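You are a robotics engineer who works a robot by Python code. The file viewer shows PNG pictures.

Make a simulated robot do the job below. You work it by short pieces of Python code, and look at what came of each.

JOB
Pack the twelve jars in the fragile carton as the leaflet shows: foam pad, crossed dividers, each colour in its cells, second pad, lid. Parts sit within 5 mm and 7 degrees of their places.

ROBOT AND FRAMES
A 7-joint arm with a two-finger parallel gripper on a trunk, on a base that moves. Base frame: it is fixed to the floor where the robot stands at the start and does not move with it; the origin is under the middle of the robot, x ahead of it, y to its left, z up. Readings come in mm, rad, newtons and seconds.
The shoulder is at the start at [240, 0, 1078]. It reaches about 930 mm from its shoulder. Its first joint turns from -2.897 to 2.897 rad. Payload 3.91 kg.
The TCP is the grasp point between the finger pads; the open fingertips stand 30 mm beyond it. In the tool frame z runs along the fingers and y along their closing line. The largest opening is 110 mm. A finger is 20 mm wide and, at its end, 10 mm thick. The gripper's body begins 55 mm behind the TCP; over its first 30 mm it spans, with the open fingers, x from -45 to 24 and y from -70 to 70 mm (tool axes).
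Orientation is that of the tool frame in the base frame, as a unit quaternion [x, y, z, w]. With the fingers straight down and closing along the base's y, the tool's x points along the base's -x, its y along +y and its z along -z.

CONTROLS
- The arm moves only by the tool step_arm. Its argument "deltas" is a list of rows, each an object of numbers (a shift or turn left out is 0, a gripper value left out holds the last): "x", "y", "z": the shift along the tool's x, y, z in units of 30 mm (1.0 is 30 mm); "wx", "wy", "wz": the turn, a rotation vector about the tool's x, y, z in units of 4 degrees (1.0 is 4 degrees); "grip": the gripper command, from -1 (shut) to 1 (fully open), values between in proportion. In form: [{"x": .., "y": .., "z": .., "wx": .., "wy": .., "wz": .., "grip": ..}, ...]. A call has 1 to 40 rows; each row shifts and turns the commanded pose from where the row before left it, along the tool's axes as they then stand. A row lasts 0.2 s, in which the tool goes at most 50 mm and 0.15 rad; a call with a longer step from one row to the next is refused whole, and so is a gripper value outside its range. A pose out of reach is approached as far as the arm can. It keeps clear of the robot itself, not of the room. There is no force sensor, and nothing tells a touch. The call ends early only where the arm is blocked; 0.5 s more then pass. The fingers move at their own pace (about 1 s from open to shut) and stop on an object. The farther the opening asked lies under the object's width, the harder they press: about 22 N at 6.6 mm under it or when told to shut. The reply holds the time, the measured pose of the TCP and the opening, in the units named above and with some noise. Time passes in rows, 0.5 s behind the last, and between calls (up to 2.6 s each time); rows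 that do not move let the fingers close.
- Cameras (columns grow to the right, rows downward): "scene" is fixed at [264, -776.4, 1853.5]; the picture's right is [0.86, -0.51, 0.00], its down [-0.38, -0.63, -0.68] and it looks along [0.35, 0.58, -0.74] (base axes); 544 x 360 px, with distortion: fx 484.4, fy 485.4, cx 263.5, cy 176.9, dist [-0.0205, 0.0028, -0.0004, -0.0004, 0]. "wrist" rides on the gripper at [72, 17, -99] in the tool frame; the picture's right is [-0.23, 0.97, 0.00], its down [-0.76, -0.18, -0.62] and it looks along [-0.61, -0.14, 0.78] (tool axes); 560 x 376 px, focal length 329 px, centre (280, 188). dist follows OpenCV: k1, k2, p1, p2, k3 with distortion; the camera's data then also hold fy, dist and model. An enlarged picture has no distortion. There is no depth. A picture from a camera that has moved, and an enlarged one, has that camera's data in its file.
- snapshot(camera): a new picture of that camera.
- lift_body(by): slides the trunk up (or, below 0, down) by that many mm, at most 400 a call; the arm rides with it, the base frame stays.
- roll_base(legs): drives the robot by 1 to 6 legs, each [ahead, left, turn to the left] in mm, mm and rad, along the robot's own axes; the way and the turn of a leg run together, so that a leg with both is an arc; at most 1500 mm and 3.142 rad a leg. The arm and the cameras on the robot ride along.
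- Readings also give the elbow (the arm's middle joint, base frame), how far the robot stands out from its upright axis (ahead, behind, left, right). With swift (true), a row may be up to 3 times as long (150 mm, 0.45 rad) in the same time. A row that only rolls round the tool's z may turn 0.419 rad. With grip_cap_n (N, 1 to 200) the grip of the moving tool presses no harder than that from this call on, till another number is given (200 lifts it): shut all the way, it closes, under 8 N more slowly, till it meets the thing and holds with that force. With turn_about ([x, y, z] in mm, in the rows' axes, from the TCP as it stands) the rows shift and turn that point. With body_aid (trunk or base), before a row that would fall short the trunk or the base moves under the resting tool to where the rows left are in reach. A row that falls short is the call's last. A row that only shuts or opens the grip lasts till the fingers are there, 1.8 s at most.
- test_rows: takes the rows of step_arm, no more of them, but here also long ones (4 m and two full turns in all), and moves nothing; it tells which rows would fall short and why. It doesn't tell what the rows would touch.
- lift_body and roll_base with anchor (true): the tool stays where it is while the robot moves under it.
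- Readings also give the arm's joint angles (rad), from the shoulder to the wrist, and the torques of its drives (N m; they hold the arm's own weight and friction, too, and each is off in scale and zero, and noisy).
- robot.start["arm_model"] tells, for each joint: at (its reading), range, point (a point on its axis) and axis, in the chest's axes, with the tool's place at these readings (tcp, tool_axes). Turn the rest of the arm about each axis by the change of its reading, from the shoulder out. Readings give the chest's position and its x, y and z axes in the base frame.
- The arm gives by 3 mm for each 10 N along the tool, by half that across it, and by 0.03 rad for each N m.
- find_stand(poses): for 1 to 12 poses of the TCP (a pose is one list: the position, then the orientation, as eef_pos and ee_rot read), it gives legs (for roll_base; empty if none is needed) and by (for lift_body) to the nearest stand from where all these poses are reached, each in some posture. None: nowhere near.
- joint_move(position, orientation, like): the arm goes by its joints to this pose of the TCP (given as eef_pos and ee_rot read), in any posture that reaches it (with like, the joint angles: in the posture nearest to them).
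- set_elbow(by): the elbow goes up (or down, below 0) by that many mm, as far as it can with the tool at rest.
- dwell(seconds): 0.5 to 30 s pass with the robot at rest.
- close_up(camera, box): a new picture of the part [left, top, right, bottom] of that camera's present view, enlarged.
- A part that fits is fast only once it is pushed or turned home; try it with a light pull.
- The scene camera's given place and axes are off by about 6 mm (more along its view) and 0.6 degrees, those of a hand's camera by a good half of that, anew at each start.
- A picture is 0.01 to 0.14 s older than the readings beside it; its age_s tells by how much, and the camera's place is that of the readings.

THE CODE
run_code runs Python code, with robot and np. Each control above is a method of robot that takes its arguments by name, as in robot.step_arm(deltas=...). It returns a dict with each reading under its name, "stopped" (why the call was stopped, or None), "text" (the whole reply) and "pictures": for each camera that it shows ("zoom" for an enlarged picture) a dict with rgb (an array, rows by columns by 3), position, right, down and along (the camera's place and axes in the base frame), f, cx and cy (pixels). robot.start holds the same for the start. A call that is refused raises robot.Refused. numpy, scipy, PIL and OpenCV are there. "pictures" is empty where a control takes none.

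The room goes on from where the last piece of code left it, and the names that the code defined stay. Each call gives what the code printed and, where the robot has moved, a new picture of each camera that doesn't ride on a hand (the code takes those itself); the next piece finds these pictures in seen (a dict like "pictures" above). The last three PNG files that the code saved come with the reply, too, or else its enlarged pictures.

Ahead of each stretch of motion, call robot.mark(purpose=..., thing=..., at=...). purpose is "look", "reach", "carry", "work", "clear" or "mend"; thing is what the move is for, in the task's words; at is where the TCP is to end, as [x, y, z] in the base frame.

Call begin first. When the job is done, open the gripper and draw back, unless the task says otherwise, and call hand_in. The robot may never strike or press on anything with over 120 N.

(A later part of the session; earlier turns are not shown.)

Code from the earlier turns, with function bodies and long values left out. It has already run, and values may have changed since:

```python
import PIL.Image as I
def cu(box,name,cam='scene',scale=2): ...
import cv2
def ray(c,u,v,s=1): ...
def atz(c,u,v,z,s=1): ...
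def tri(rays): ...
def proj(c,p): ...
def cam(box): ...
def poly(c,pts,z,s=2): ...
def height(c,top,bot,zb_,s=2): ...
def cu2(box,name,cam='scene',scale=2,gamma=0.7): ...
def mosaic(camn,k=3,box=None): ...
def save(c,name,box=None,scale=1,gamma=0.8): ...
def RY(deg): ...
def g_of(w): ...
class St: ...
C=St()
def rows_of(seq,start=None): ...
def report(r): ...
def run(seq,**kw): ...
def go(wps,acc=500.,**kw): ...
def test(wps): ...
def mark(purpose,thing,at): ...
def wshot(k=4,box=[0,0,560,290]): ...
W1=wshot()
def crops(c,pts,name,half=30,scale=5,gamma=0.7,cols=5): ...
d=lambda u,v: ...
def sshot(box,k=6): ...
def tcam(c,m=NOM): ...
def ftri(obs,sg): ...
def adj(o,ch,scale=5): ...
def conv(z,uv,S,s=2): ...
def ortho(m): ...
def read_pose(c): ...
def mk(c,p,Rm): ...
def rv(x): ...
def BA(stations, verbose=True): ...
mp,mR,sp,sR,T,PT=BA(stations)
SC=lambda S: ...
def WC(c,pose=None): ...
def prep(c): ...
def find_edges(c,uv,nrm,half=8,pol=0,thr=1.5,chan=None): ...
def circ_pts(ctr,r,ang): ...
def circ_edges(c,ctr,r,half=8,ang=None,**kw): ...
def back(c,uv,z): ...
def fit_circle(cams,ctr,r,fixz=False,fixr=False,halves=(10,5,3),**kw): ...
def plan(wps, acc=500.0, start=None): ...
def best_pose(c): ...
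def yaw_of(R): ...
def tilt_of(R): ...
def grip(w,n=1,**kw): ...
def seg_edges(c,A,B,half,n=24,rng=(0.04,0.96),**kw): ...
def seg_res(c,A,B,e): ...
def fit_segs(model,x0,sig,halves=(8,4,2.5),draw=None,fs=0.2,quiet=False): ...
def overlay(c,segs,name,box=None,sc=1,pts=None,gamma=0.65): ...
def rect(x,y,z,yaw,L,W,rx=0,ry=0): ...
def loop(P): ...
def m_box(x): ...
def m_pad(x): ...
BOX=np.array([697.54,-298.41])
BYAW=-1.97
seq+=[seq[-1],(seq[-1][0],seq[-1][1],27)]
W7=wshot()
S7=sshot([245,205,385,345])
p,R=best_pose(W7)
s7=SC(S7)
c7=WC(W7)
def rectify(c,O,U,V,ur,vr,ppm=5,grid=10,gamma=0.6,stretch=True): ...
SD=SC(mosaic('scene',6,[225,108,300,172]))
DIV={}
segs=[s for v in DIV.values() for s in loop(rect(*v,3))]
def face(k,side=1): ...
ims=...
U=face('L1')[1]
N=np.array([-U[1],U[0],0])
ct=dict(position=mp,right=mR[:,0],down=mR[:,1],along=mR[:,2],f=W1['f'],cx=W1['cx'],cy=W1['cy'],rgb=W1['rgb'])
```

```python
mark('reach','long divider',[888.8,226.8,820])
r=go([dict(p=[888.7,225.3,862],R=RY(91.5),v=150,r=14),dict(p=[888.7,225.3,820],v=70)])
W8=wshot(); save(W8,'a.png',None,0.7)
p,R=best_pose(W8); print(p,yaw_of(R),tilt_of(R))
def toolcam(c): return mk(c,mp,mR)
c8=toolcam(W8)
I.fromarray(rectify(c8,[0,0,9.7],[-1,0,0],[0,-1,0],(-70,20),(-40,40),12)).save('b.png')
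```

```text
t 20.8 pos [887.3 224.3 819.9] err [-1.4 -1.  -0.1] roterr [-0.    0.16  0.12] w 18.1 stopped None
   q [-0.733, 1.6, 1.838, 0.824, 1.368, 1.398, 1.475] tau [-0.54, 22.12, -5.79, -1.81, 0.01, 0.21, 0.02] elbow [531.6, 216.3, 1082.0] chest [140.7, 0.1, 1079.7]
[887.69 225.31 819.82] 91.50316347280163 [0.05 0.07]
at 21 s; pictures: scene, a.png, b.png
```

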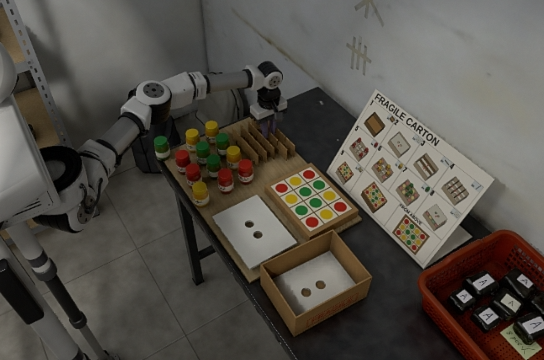

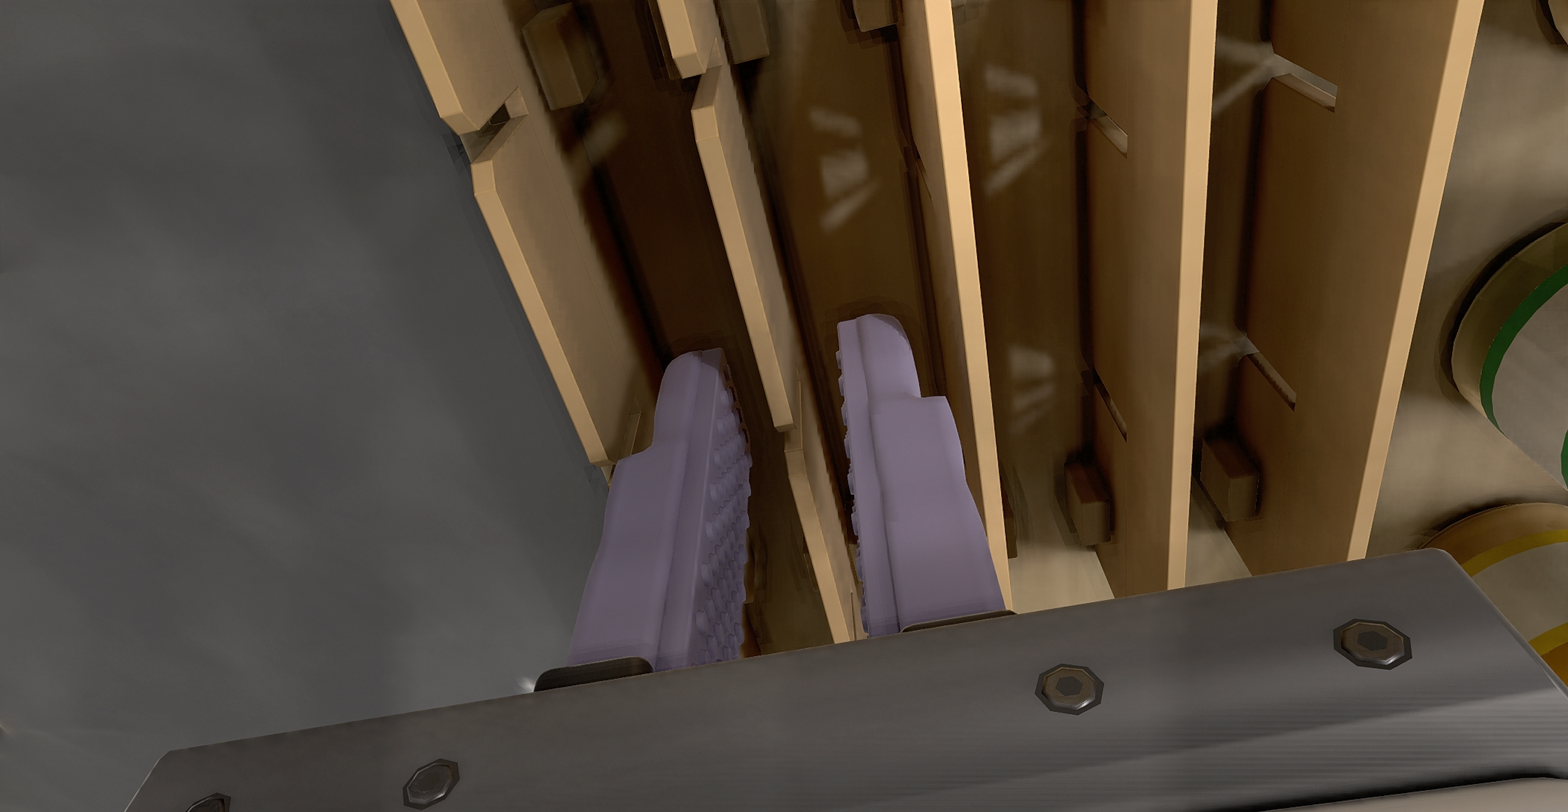

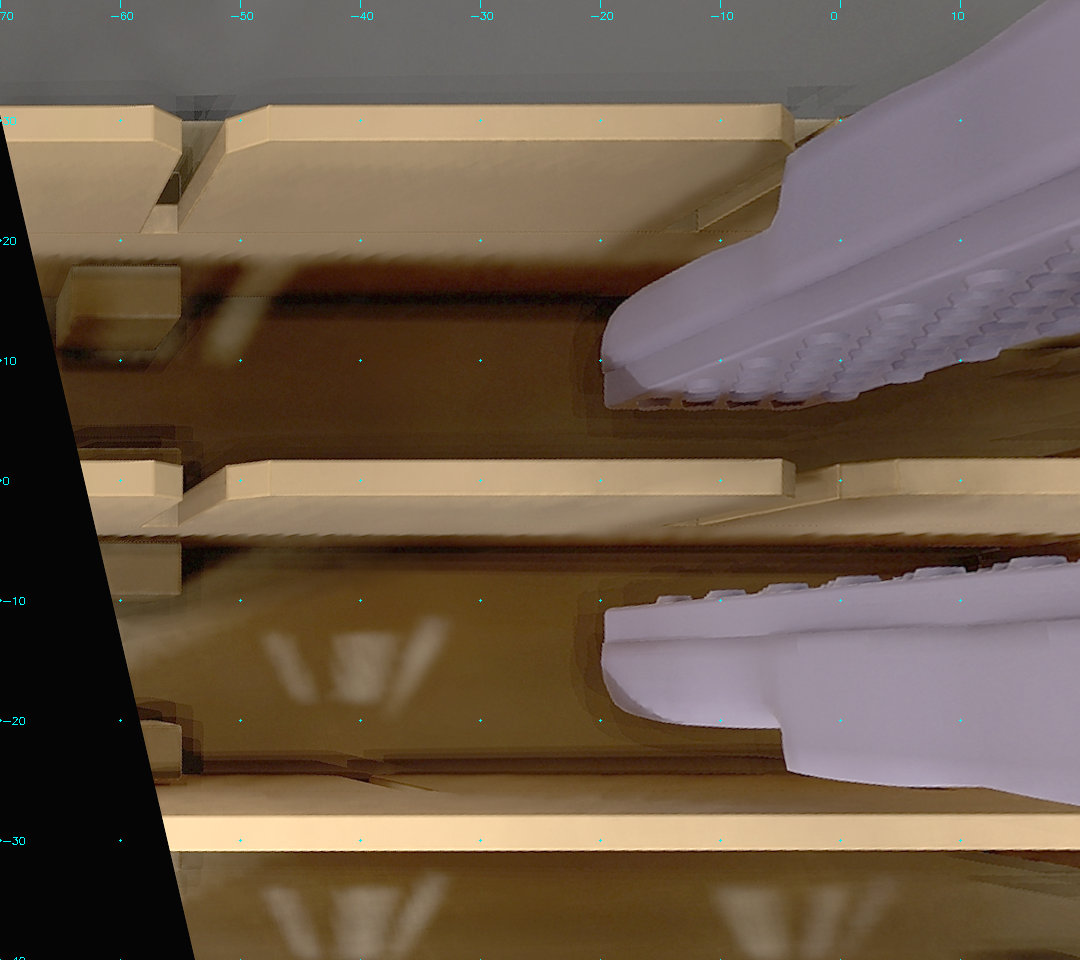

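```python
sn=robot.start['pictures']['scene']; snc=dict(mk(sn,sp,sR),dist=sn['dist'],fy=sn['fy'])
print('leaflet bottom',atz(snc,325,172,750),atz(snc,423,266,750))
for z in (900,950,1000): print(z,atz(snc,376,90,z),atz(snc,494,180,z))
print('basket',atz(snc,419,278,850),atz(snc,500,231,850))
r=grip(0)
W9=wshot(); c9=toolcam(W9)
def div_in_tool(c,long=True,x0=(0,0,11.3,0,0),draw='b.png'):
    def m(x):
        R=rv([0,0,x[3]])@rv([0,x[4],0]); f=lambda a,b,z=0:x[:3]+R@np.array([a,b,z]); out=[]
        for a0,a1 in ((14,46),(-45,-14)):
            for b in (1.5,-1.5): out.append((c,f(a0,b),f(a1,b),dict(n=12,pol=-1 if b<0 else 1,thr=0.4)))
        for a in (57.9,48.1,4.9): out.append((c,f(a,-1),f(a,1),dict(n=5,rng=(0.1,0.9),thr=0.3,wt=2)))
        return out
    return fit_segs(m,x0,[2,1,2,0.5,0.3],halves=(8,5,4),draw=[(c,draw,[800,0,1400,950],1.2)])
I.fromarray(rectify(c9,[0,0,11.4],[-1,0,0],[0,-1,0],(-70,20),(-35,35),12)).save('a.png')
```

```text
leaflet bottom [973.93  25.32 750.  ] [ 991.25 -392.66  750.  ]
900 [1237.79  127.01  900.  ] [1248.5  -346.56  900.  ]
950 [1186.79   79.8   950.  ] [1196.94 -369.04  950.  ]
1000 [1135.8    32.59 1000.  ] [1145.38 -391.53 1000.  ]
basket [ 893.4 -447.   850. ] [1170.46 -454.72  850.  ]
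t 21.6 pos [887.3 224.2 820.3] err [-1.4 -1.1  0.3] roterr [0.08 0.08 0.12] w 2.4 stopped None
   q [-0.733, 1.6, 1.838, 0.824, 1.367, 1.398, 1.475] tau [-0.77, 21.89, -5.75, -1.81, -0.02, 0.31, -0.01] elbow [529.6, 214.1, 1081.3] chest [140.7, 0.1, 1079.7]
at 22 s; pictures: scene, a.png
```

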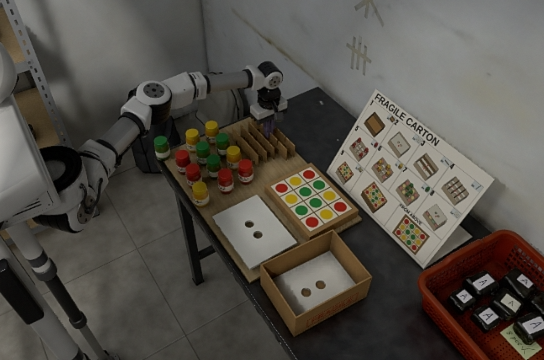

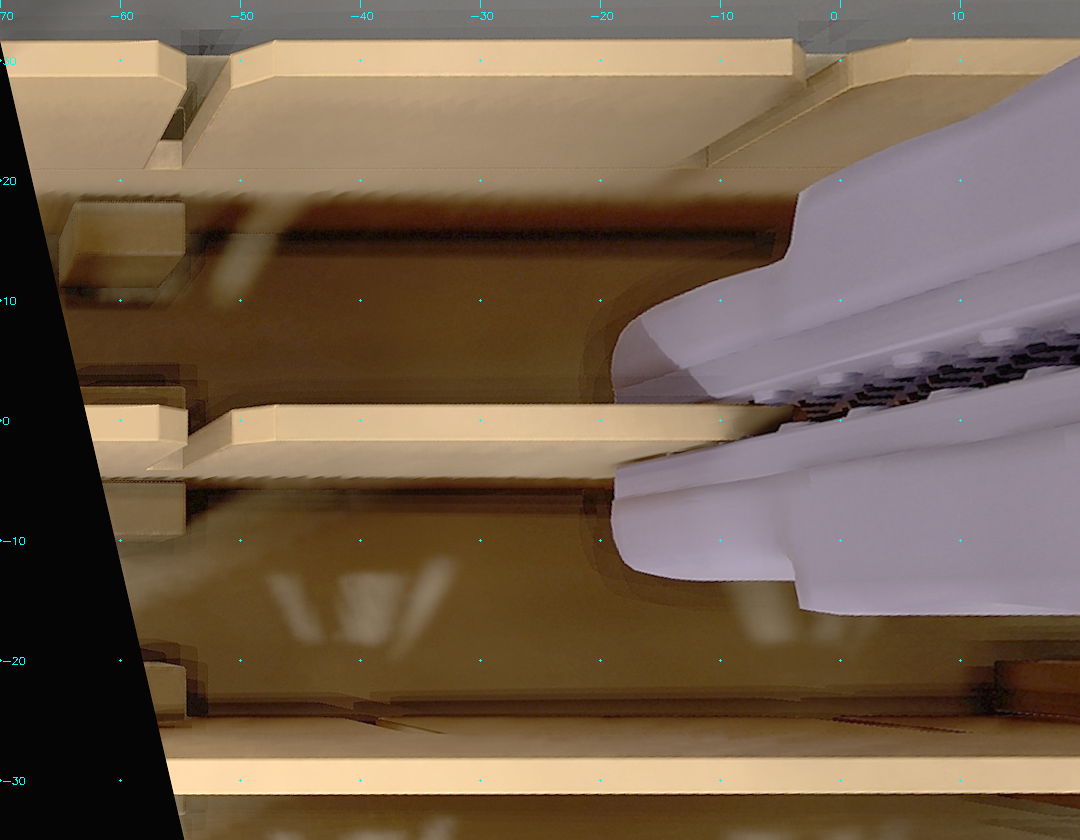

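```python
def bx(u,v,z): return np.r_[BOX+(rv([0,0,BYAW])@np.array([u,v,0]))[:2],z]
def inbox(p): q=rv([0,0,-BYAW])@(np.array(p)-np.r_[BOX,0]); return q
mark('carry','long divider',bx(-1,26.5,822))
r=go([dict(p=[888.7,225.3,845],v=60),dict(p=[888.7,225.3,932],v=200,r=55),dict(p=bx(-0.5,26.5,932),R=RY(BYAW+0.1),v=220,r=16),dict(p=bx(-0.5,26.5,913),v=70)])
W10=wshot(); save(W10,'a.png',None,0.7)
S10=sshot([245,195,385,345]); save(S10,'b.png',None,1.4,0.7)
p,R=best_pose(W10); print(p,inbox(p),yaw_of(R),tilt_of(R))
```

```text
t 26.0 pos [ 697.6 -271.5  913.3] err [-0.4  0.4  0.3] roterr [ 0.23 -0.   -0.08] w 2.4 stopped None
   q [-0.3, 1.791, 1.665, 1.677, 1.361, 1.457, 1.82] tau [-1.21, 16.28, -8.51, -1.55, 0.05, 0.2, -0.05] elbow [589.3, 69.6, 1152.1] chest [139.3, 0.6, 1076.5]
[ 698.16 -272.01  913.33] [ -0.29  26.41 913.33] -1.914513048683176 [ 0.16 -0.02]
at 26 s; pictures: scene, a.png, b.png
```

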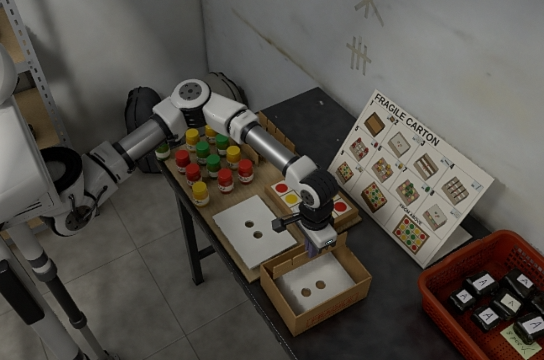

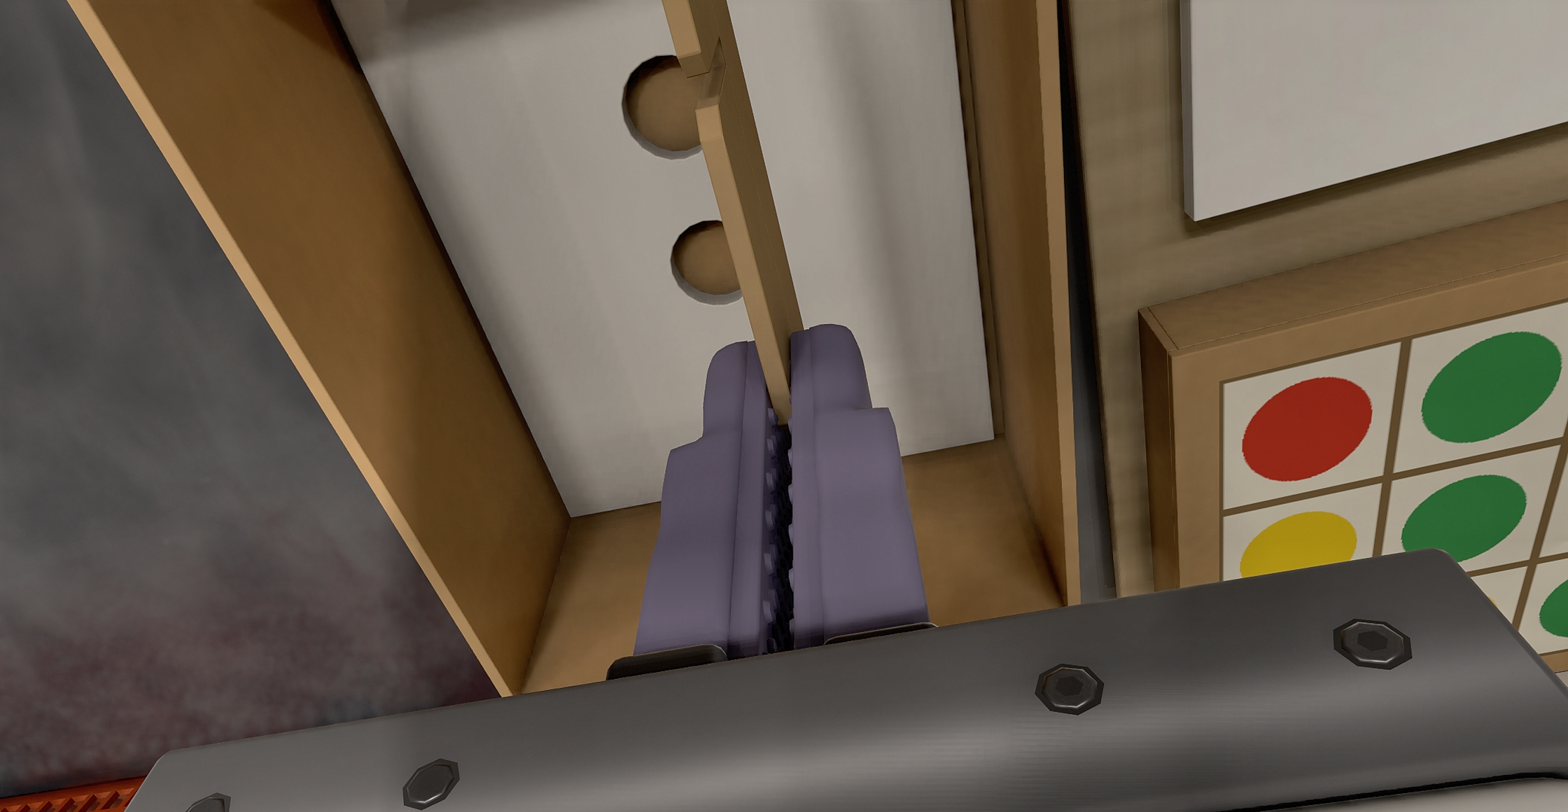

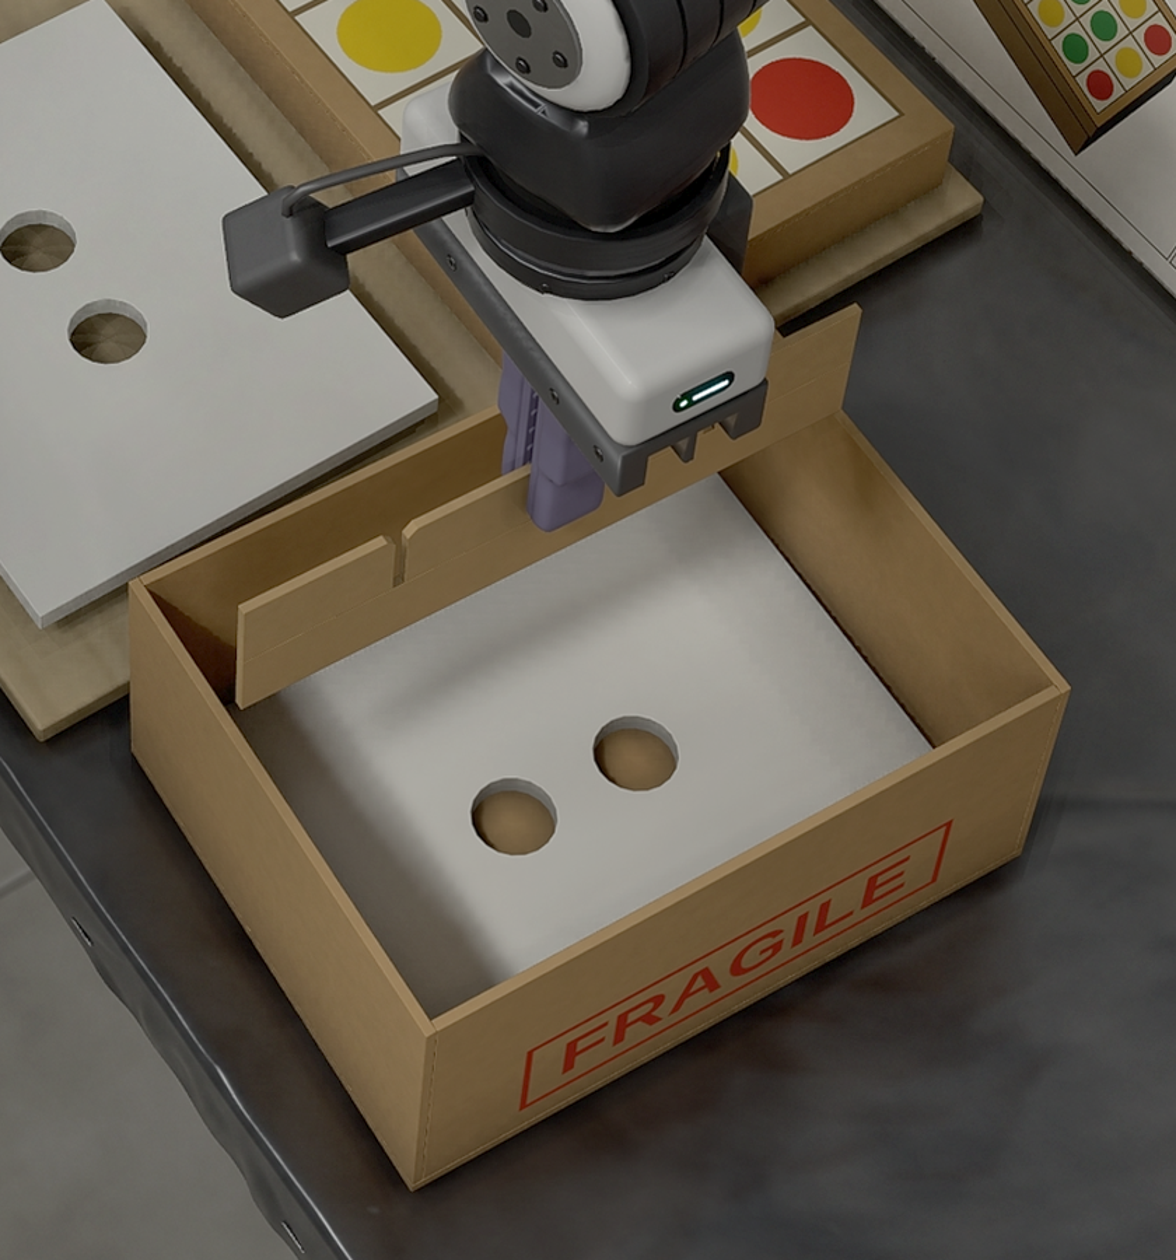

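```python
PAD=np.array([697.8,-298.75,761.,-2.15])
ZR=844.95
def box_segs(c,which=('io',),rngs=None,hs=2):
    o=loop(rect(*BOX,ZR,BYAW,216.6,163.7)); i=loop(rect(*BOX,ZR,BYAW,210.4,157.5)); out=[]
    for j,rg in rngs.items():
        out+=[(c,*o[j],dict(rng=rg,thr=0.6,hs=hs,pol=-1)),(c,*i[j],dict(rng=rg,thr=0.6,hs=hs,pol=1))]
    return out
def circ_segs(c,ctr,r,a0,a1,n=8,**o):
    a=np.radians(np.linspace(a0,a1,n)); out=[]
    for t in a:
        p=np.array(ctr)+r*np.array([np.cos(t),np.sin(t),0]); tg=np.array([np.sin(t),-np.cos(t),0]); out.append((c,p-tg*0.5,p+tg*0.5,dict(n=2,rng=(0.2,0.8),**o)))
    return out
def tool_from(c,x):
    p,R=best_pose(c); return p+x[:3],rv(x[3:6])@R
def m(x):
    p,R=tool_from(W10,x); cw=WC(W10,(p,R)); cs=SC(S10)
    out=box_segs(cw,rngs={0:(0.25,0.85),2:(0.05,0.72)})
    Pp=rect(x[9],x[10],x[11],PAD[3],204,151); lp=loop(Pp)
    out+=[(cw,*lp[0],dict(rng=(0.35,0.95),hs=2,pol=-1)),(cw,*lp[1],dict(rng=(0.03,0.2),hs=2,pol=-1)),(cw,*lp[1],dict(rng=(0.8,0.97),hs=2,pol=-1)),(cw,*lp[2],dict(rng=(0.05,0.6),hs=2,pol=-1))]
    out+=[(cs,*lp[0],dict(rng=(0.15,0.8),pol=-1)) if 0 else (s7,*lp[0],dict(rng=(0.3,0.95),pol=-1)),(s7,*lp[1],dict(rng=(0.05,0.6),pol=-1))]
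    for sg in (-1,1):
        h=np.r_[x[9:11]+sg*22*np.array([np.cos(np.radians(PAD[3])),np.sin(np.radians(PAD[3]))]),x[11]]
        out+=circ_segs(cw,h,13,170,370,6,hs=2,pol=1)+circ_segs(cs,h,13,0,315,8,pol=1)
    Rd=R@rv([0,x[8],0]); f=lambda a,b,z=0:p+R@np.array([x[6],0,x[7]])+Rd@np.array([a,b,z])
    for b in (1.5,-1.5): out.append((cw,f(16,b),f(46,b),dict(n=12,thr=0.4,hs=2)))
    for a in (57.9,48.1): out.append((cw,f(a,-1),f(a,1),dict(n=5,rng=(0.1,0.9),thr=0.2,wt=1)))
    L=x[12]/2
    out+=[(cs,f(L,1.5),f(60,1.5),dict(thr=0.5)),(cs,f(-L,1.5),f(-80,1.5),dict(thr=0.5)),(cs,f(L-25,-1.5,50),f(-55,-1.5,50),dict(thr=0.5)),(cs,f(L,1.5,2),f(L,1.5,48),dict(thr=0.5)),(cs,f(-L,-1.5,2),f(-L,-1.5,38),dict(thr=0.5))]
    return out
x=fit_segs(m,[0,0,0,0,0,0,-1,11.4,0,*PAD[:3],208],[.7,.7,.7,.12,.12,.12,1,1,.3,1,1,1,1],halves=(4,3,2.5))
p,R=tool_from(W10,x); print('tool',inbox(p),yaw_of(R)-BYAW,tilt_of(R),'div ctr top',inbox(p+R@np.array([x[6],0,x[7]])),'bottom',inbox(p+R@(np.array([x[6],0,x[7]])+rv([0,x[8],0])@[0,0,50])))
mm=m(x)
overlay(mm[0][0],[(A,B) for c,A,B,o in mm if c is mm[0][0]],'a.png',[0,0,1700,1050],0.9); overlay(SC(S10),[(A,B) for c,A,B,o in mm if c['rgb'] is S10['rgb']],'b.png',[100,180,700,650],2.4)
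```

```text
fit [  -0.61   -0.16    0.57    0.01    0.16    0.07   -1.27   11.39   -0.01  697.46 -299.14  761.93  208.18] | seg med [(0.24, 21), (-0.02, 22), (0.14, 24), (-0.13, 24), (-0.07, 23), (0.04, 24), (-0.03, 24), (-0.04, 24), (0.05, 24), (0.01, 24), (-0.09, 2), (-0.02, 2), (0.12, 2), (0.05, 2), (-0.03, 2), (-0.05, 2), (-0.06, 2), (-0.08, 2), (0.02, 2), (-0.02, 2), (-0.02, 2), (0.04, 2), (0.04, 2), (-0.19, 2), (-0.07, 2), (-0.02, 2), (0.09, 2), (0.07, 2), (-0.05, 2), (0.04, 2), (-0.02, 2), (-0.12, 2), (0.03, 2), (-0.06, 2), (-0.07, 2), (-0.0, 2), (0.01, 2), (-0.13, 2), (-0.08, 12), (-0.09, 12), (0.06, 5), (-0.04, 4), (-0.02, 24), (0.0, 24), (0.03, 24), (0.0, 24), (0.0, 24)]
tool [ -0.89  26.22 913.9 ] 0.12194746554637659 [0.17 0.14] div ctr top [  0.35  26.26 902.5 ] bottom [  0.22  26.4  852.51]
at 26 s; pictures: a.png, b.png
```

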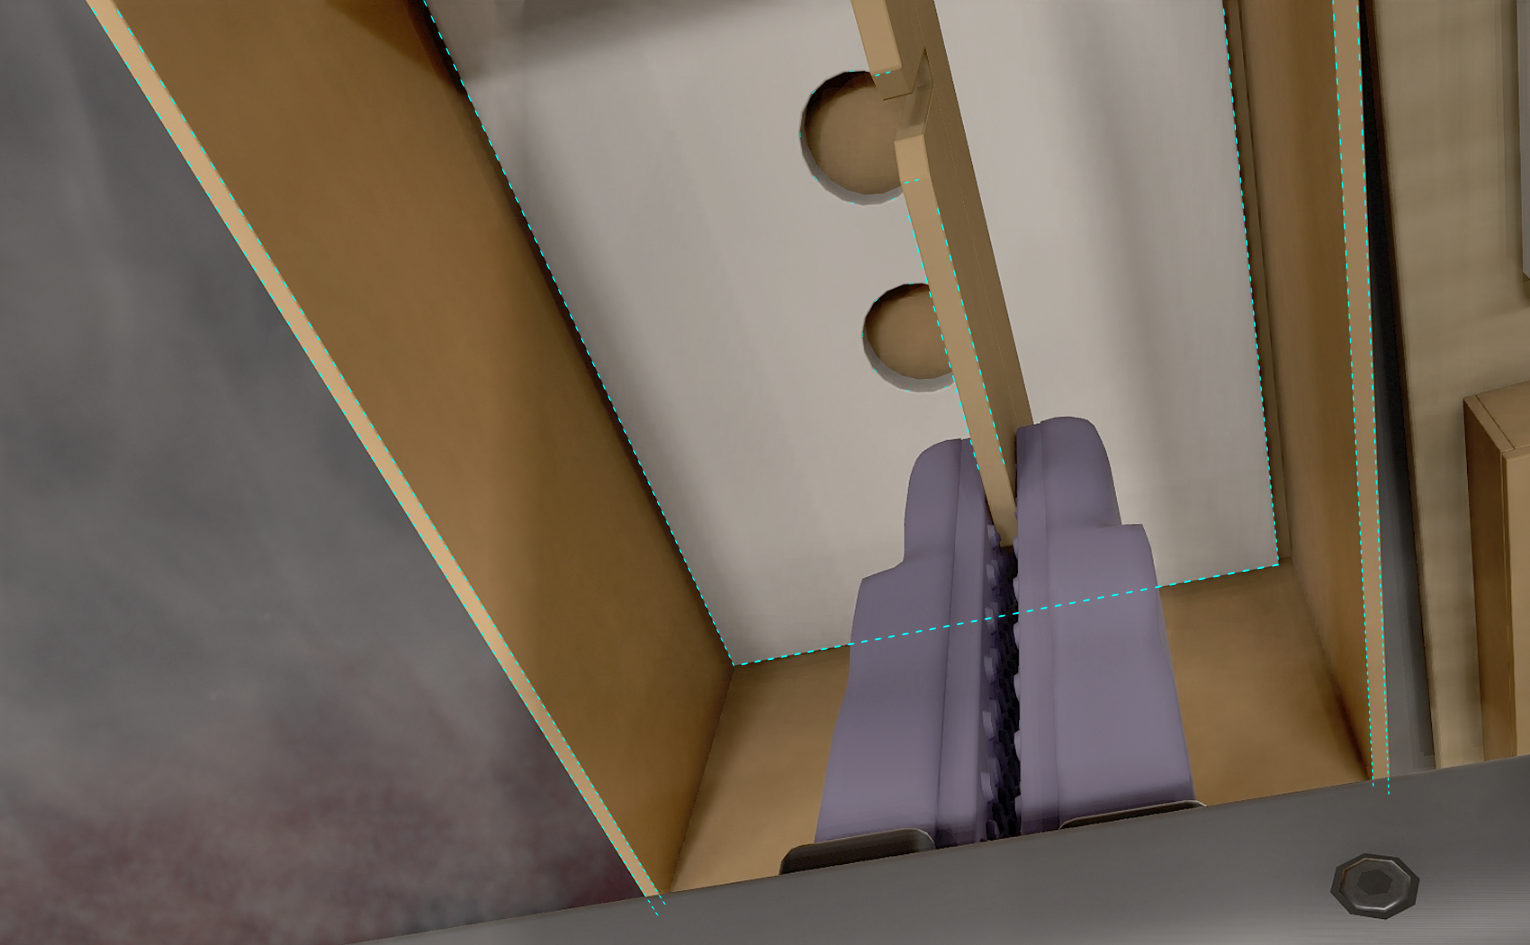

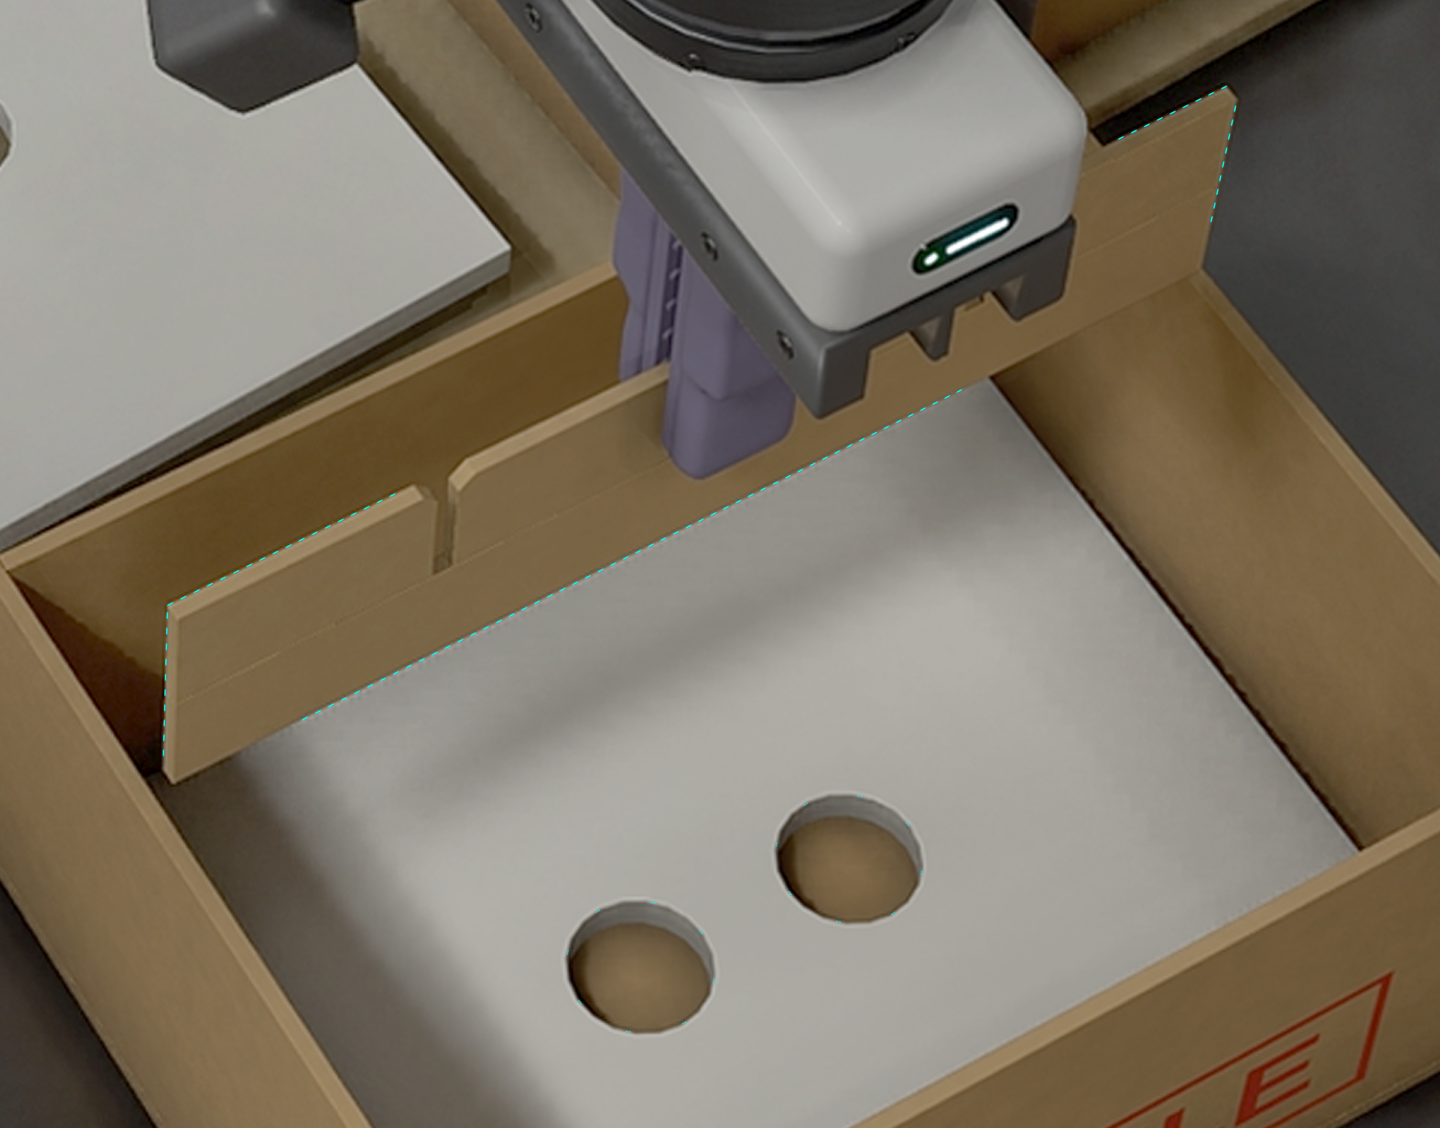

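```python
PAD=np.array([697.46,-299.14,761.9,-2.15]); DT=x[6:9].copy()
r=go([dict(p=bx(-0.6,26.55,901),R=RY(BYAW+0.05),v=22),dict(p=bx(-0.6,26.55,825),v=60)])
W11=wshot(); save(W11,'a.png',None,0.7)
S11=sshot([245,205,385,345]); save(S11,'b.png',None,1.4,0.7)
p,R=best_pose(W11); print(p,inbox(p),yaw_of(R),tilt_of(R))
```

```text
t 28.5 pos [ 697.2 -271.6  825. ] err [-0.7  0.3  0. ] roterr [ 0.11 -0.   -0.03] w 2.4 stopped None
   q [-0.279, 1.677, 1.785, 1.676, 1.484, 1.347, 1.799] tau [-0.17, 16.08, -8.1, -1.09, 0.08, 0.18, -0.05] elbow [594.6, 65.6, 1108.1] chest [139.1, 0.6, 1076.6]
[ 697.75 -272.42  825.25] [ -0.69  25.98 825.25] -1.9684374042467065 [ 0.07 -0.01]
at 29 s; pictures: scene, a.png, b.png
```

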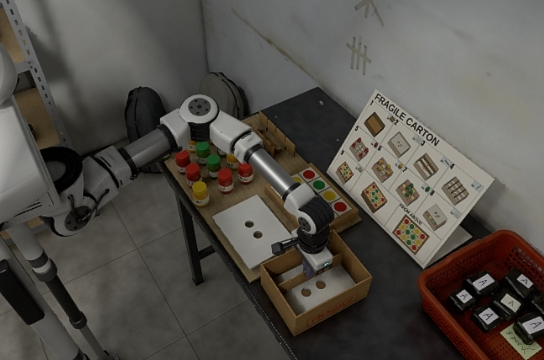

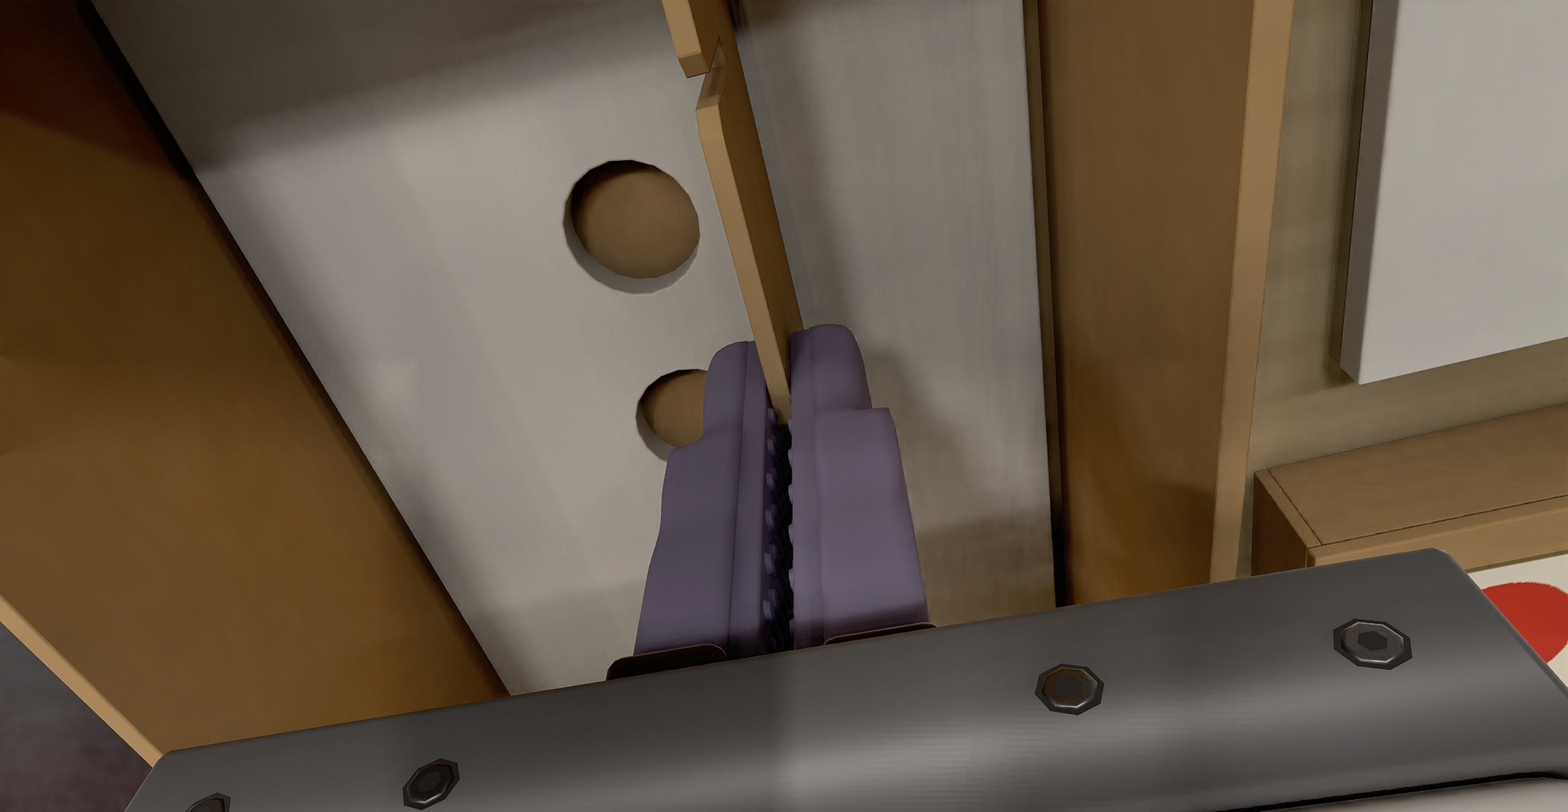

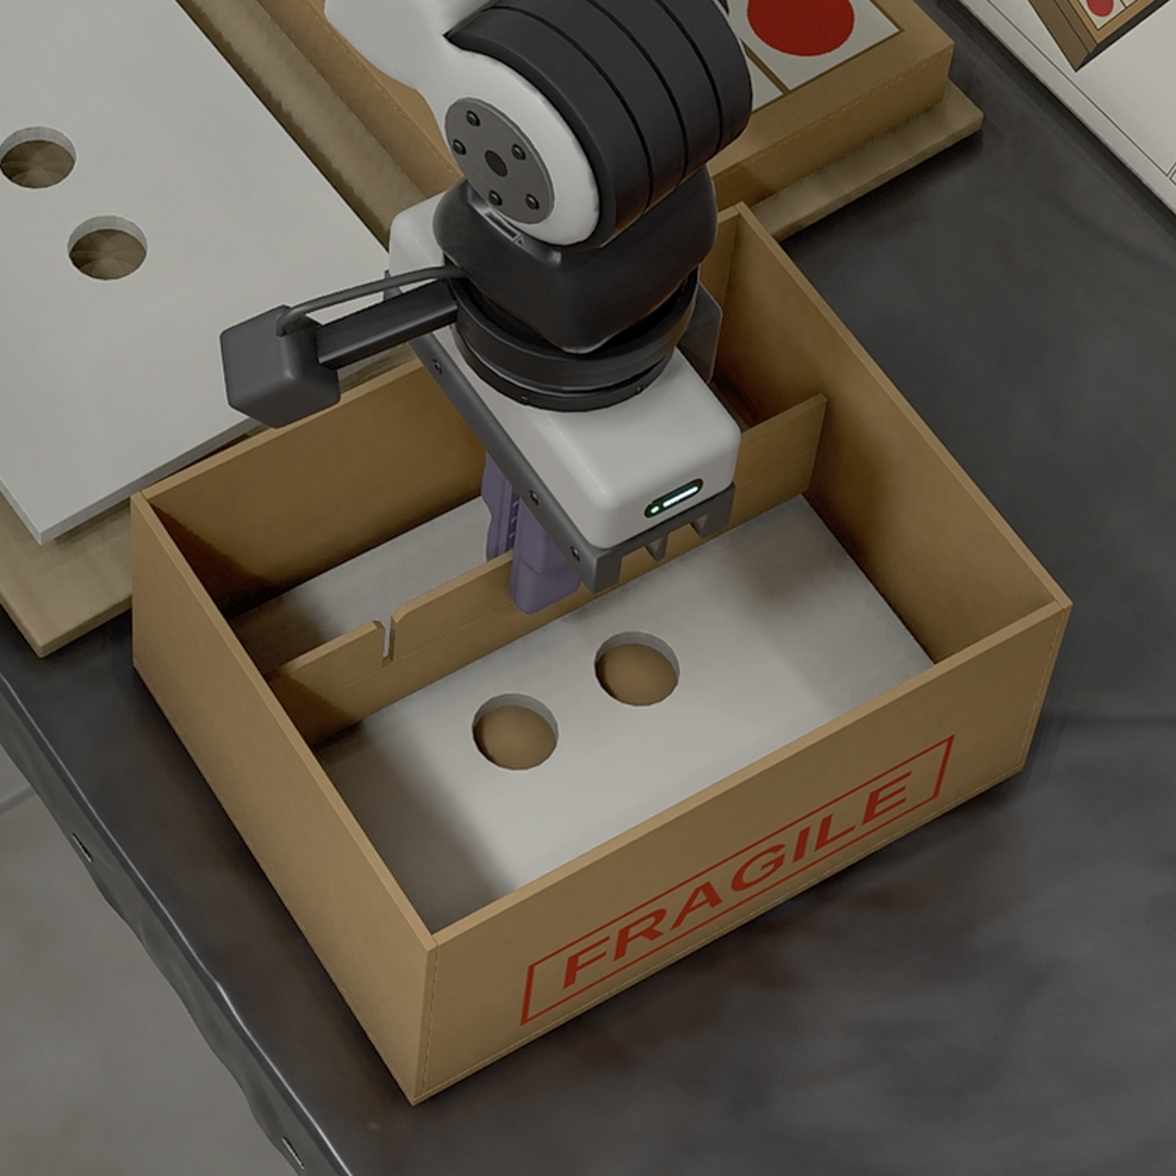

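```python
def fit_carton(S,rngs={0:(0.03,0.3),1:(0.4,0.97),2:(0.03,0.97),3:(0.03,0.97)},upd=True,halves=(4,2.5,2)):
    global BOX,BYAW
    cs=SC(S)
    def m(x):
        o=rect(x[0],x[1],ZR,x[2],216.83,163.97); i=rect(x[0],x[1],ZR,x[2],216.83-6.64,163.97-6.64); b=rect(x[0],x[1],750.67,x[2],216.83,163.97); out=[]
        for j,rg in rngs.items(): out+=[(cs,*loop(o)[j],dict(rng=rg,thr=0.8)),(cs,*loop(i)[j],dict(rng=rg,thr=0.8))]
        return out+[(cs,b[2],b[3],{}),(cs,b[3],b[0],{}),(cs,o[0],b[0],{}),(cs,o[2],b[2],{})]
    x=fit_segs(m,[*BOX,BYAW],[3,3,1],halves=halves,quiet=True); print('carton',x)
    if upd: BOX=x[:2].copy(); BYAW=x[2]
    return x
fit_carton(S7,upd=False); fit_carton(S10,upd=False); fit_carton(S11)
def fit_long(W,S,near=True,dt=None,draw=True):
    dt=DT if dt is None else dt
    def m(x):
        p,R=tool_from(W,x); cw=WC(W,(p,R)); cs=SC(S); out=[]
        out+=box_segs(cw,rngs={0:(0.3,0.58)} if near else {2:(0.42,0.62)},hs=3)
        Pp=rect(x[9],x[10],PAD[2],x[11],204,151); lp=loop(Pp)
        out+=[(cw,*lp[0],dict(rng=(0.3,0.9),hs=2,pol=-1)),(cw,*lp[2],dict(rng=(0.1,0.65),hs=2,pol=-1))]
        out+=[(cs,*lp[1],dict(rng=(0.38,0.6),pol=-1))]
        for sg in (-1,1):
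            h=np.r_[x[9:11]+sg*22*np.array([np.cos(np.radians(x[11])),np.sin(np.radians(x[11]))]),PAD[2]]
            out+=circ_segs(cw,h,13,0,330,12,hs=2,pol=1)
            if near: out+=circ_segs(cs,h,13,0,315,8,pol=1)
        Rd=R@rv([0,x[8],0]); f=lambda a,b,z=0:p+R@np.array([x[6],0,x[7]])+Rd@np.array([a,b,z])
        for b in (1.5,-1.5): out.append((cw,f(16,b),f(46,b),dict(n=12,thr=0.4,hs=2)))
        for a in (57.9,48.1): out.append((cw,f(a,-1),f(a,1),dict(n=5,rng=(0.1,0.9),thr=0.2,wt=1)))
        out+=[(cs,f(85,1.5),f(60,1.5),dict(thr=0.5)),(cs,f(45,1.5),f(18,1.5),dict(thr=0.5)),(cs,f(-104,1.5),f(-80,1.5),dict(thr=0.5))]
        if near: out+=[(cs,f(60,-1.5,50),f(-90,-1.5,50),dict(thr=0.5))]
        return out
    x=fit_segs(m,[0,0,0,0,0,0,*dt,*PAD[[0,1,3]]],[.7,.7,.7,.12,.12,.12,.1,.1,.1,1,1,.3],halves=(5,3,2.5),quiet=True); print(x)
    p,R=tool_from(W,x); print('tool',inbox(p),yaw_of(R)-BYAW,tilt_of(R),'div ctr top',inbox(p+R@np.array([x[6],0,x[7]])),'bottom',inbox(p+R@(np.array([x[6],0,x[7]])+rv([0,x[8],0])@[0,0,50])),'pad',inbox([x[9],x[10],0]))
    mm=m(x)
    if draw: overlay(mm[0][0],[(A,B) for c,A,B,o in mm if c is mm[0][0]],'a.png',[0,0,2000,1050],0.75); overlay(SC(S),[(A,B) for c,A,B,o in mm if c['rgb'] is S['rgb']],'b.png',[100,180,700,650],2.4)
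    return x
x=fit_long(W11,S11)
```

```text
carton [ 697.48 -298.42   -1.95]
carton [ 697.48 -298.42   -1.94]
carton [ 698.2  -298.35   -2.04]
[  -0.09   -0.19    0.9    -0.02    0.05    0.01   -1.28   11.51   -0.02  697.9  -299.21   -2.37]
tool [ -1.46  25.7  826.15] 0.08284577052553499 [0.05 0.04] div ctr top [ -0.19  25.71 814.64] bottom [ -0.21  25.75 764.64] pad [-0.27 -0.87  0.  ]
at 29 s; pictures: a.png, b.png
```

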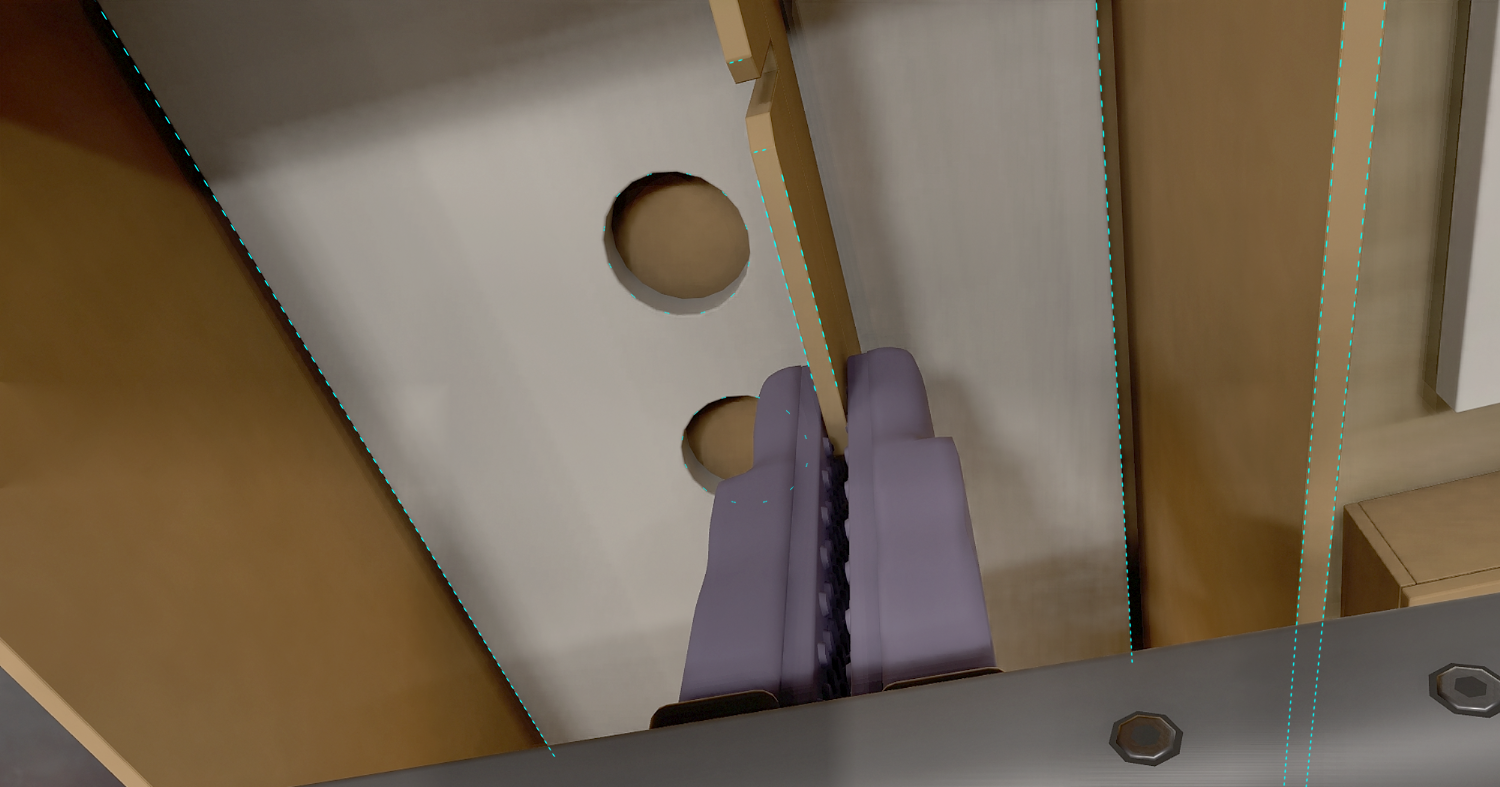

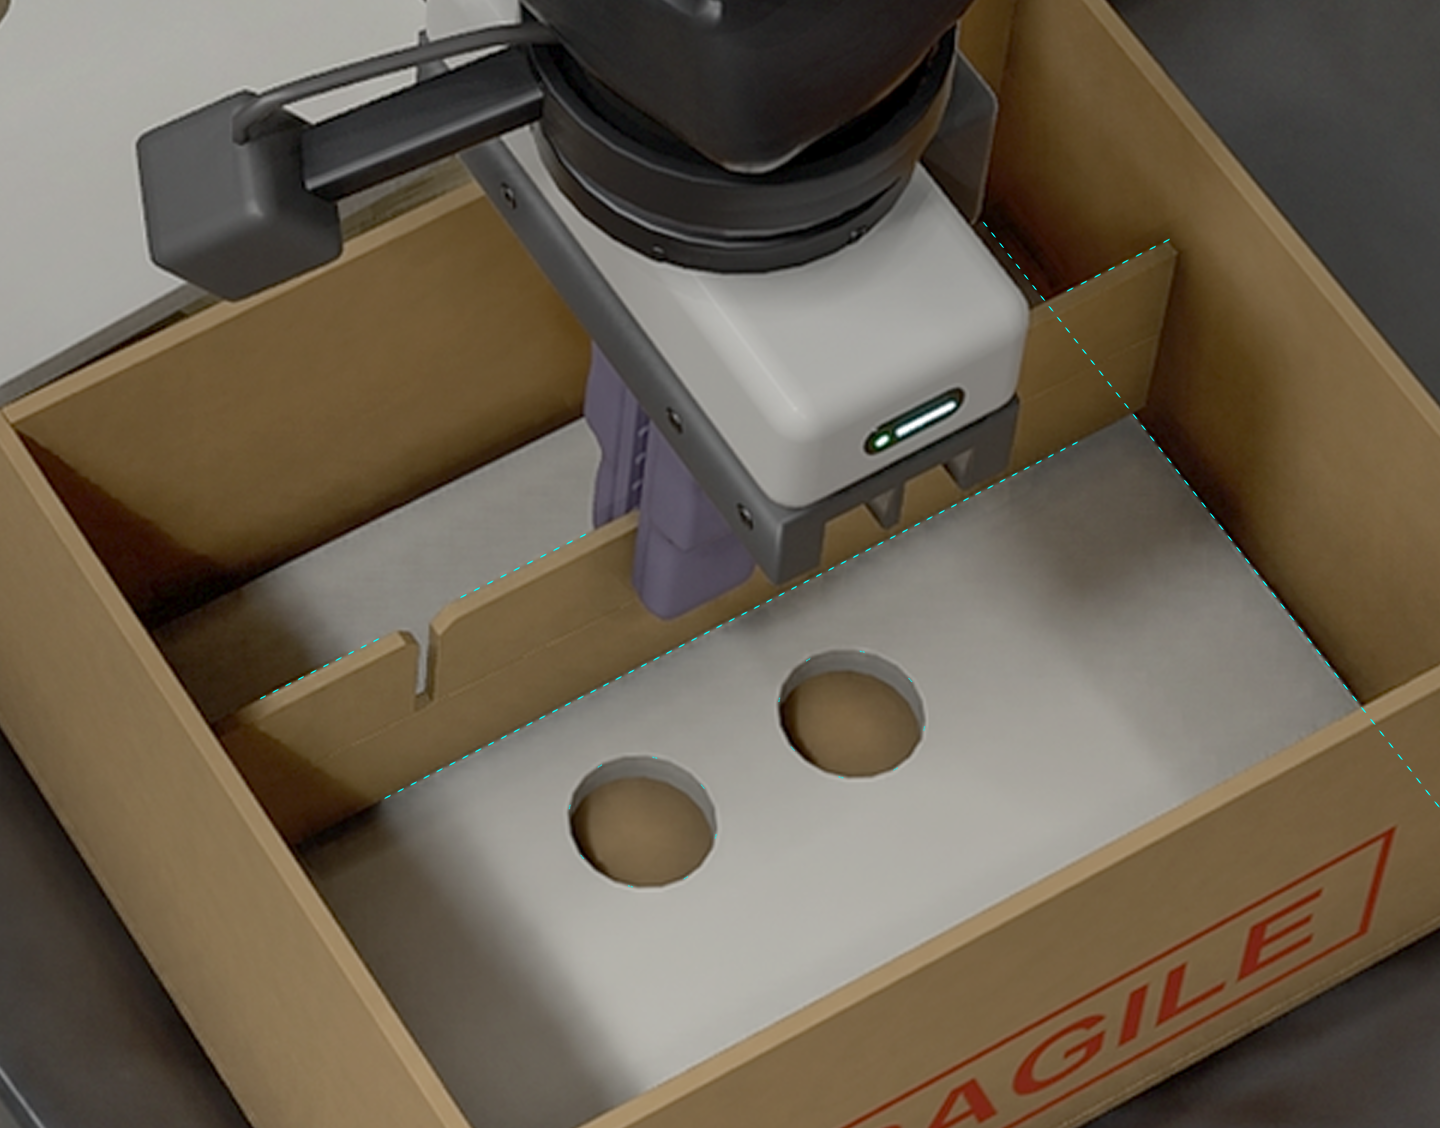

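```python
PAD=np.array([697.9,-299.2,761.9,-2.35])
tgt=C.p+np.array([0.15,0.8,-3.2])
r=go([dict(p=tgt+[0,0,1.8],v=10),dict(p=tgt,v=6)])
W12=wshot(); S12=sshot([245,205,385,345]); fit_carton(S12); x=fit_long(W12,S12)
```

```text
t 29.3 pos [ 696.6 -271.2  824.1] err [-1.4 -0.1  2.3] roterr [ 0.11 -0.12 -0.03] w 2.4 stopped None
   q [-0.279, 1.676, 1.789, 1.674, 1.489, 1.344, 1.801] tau [-0.87, 16.5, -7.9, -0.7, 0.03, 0.2, -0.03] elbow [594.0, 66.6, 1104.5] chest [139.1, 0.6, 1076.6]
carton [ 698.2  -298.34   -2.04]
[   0.68   -0.03    0.76    0.02    0.05   -0.     -1.27   11.44   -0.01  697.9  -299.15   -2.37]
tool [ -0.89  26.39 824.06] 0.07854051714612065 [ 0.1  -0.04] div ctr top [  0.39  26.42 812.63] bottom [  0.43  26.5  762.63] pad [-0.27 -0.82  0.  ]
at 29 s; pictures: scene, a.png, b.png
```

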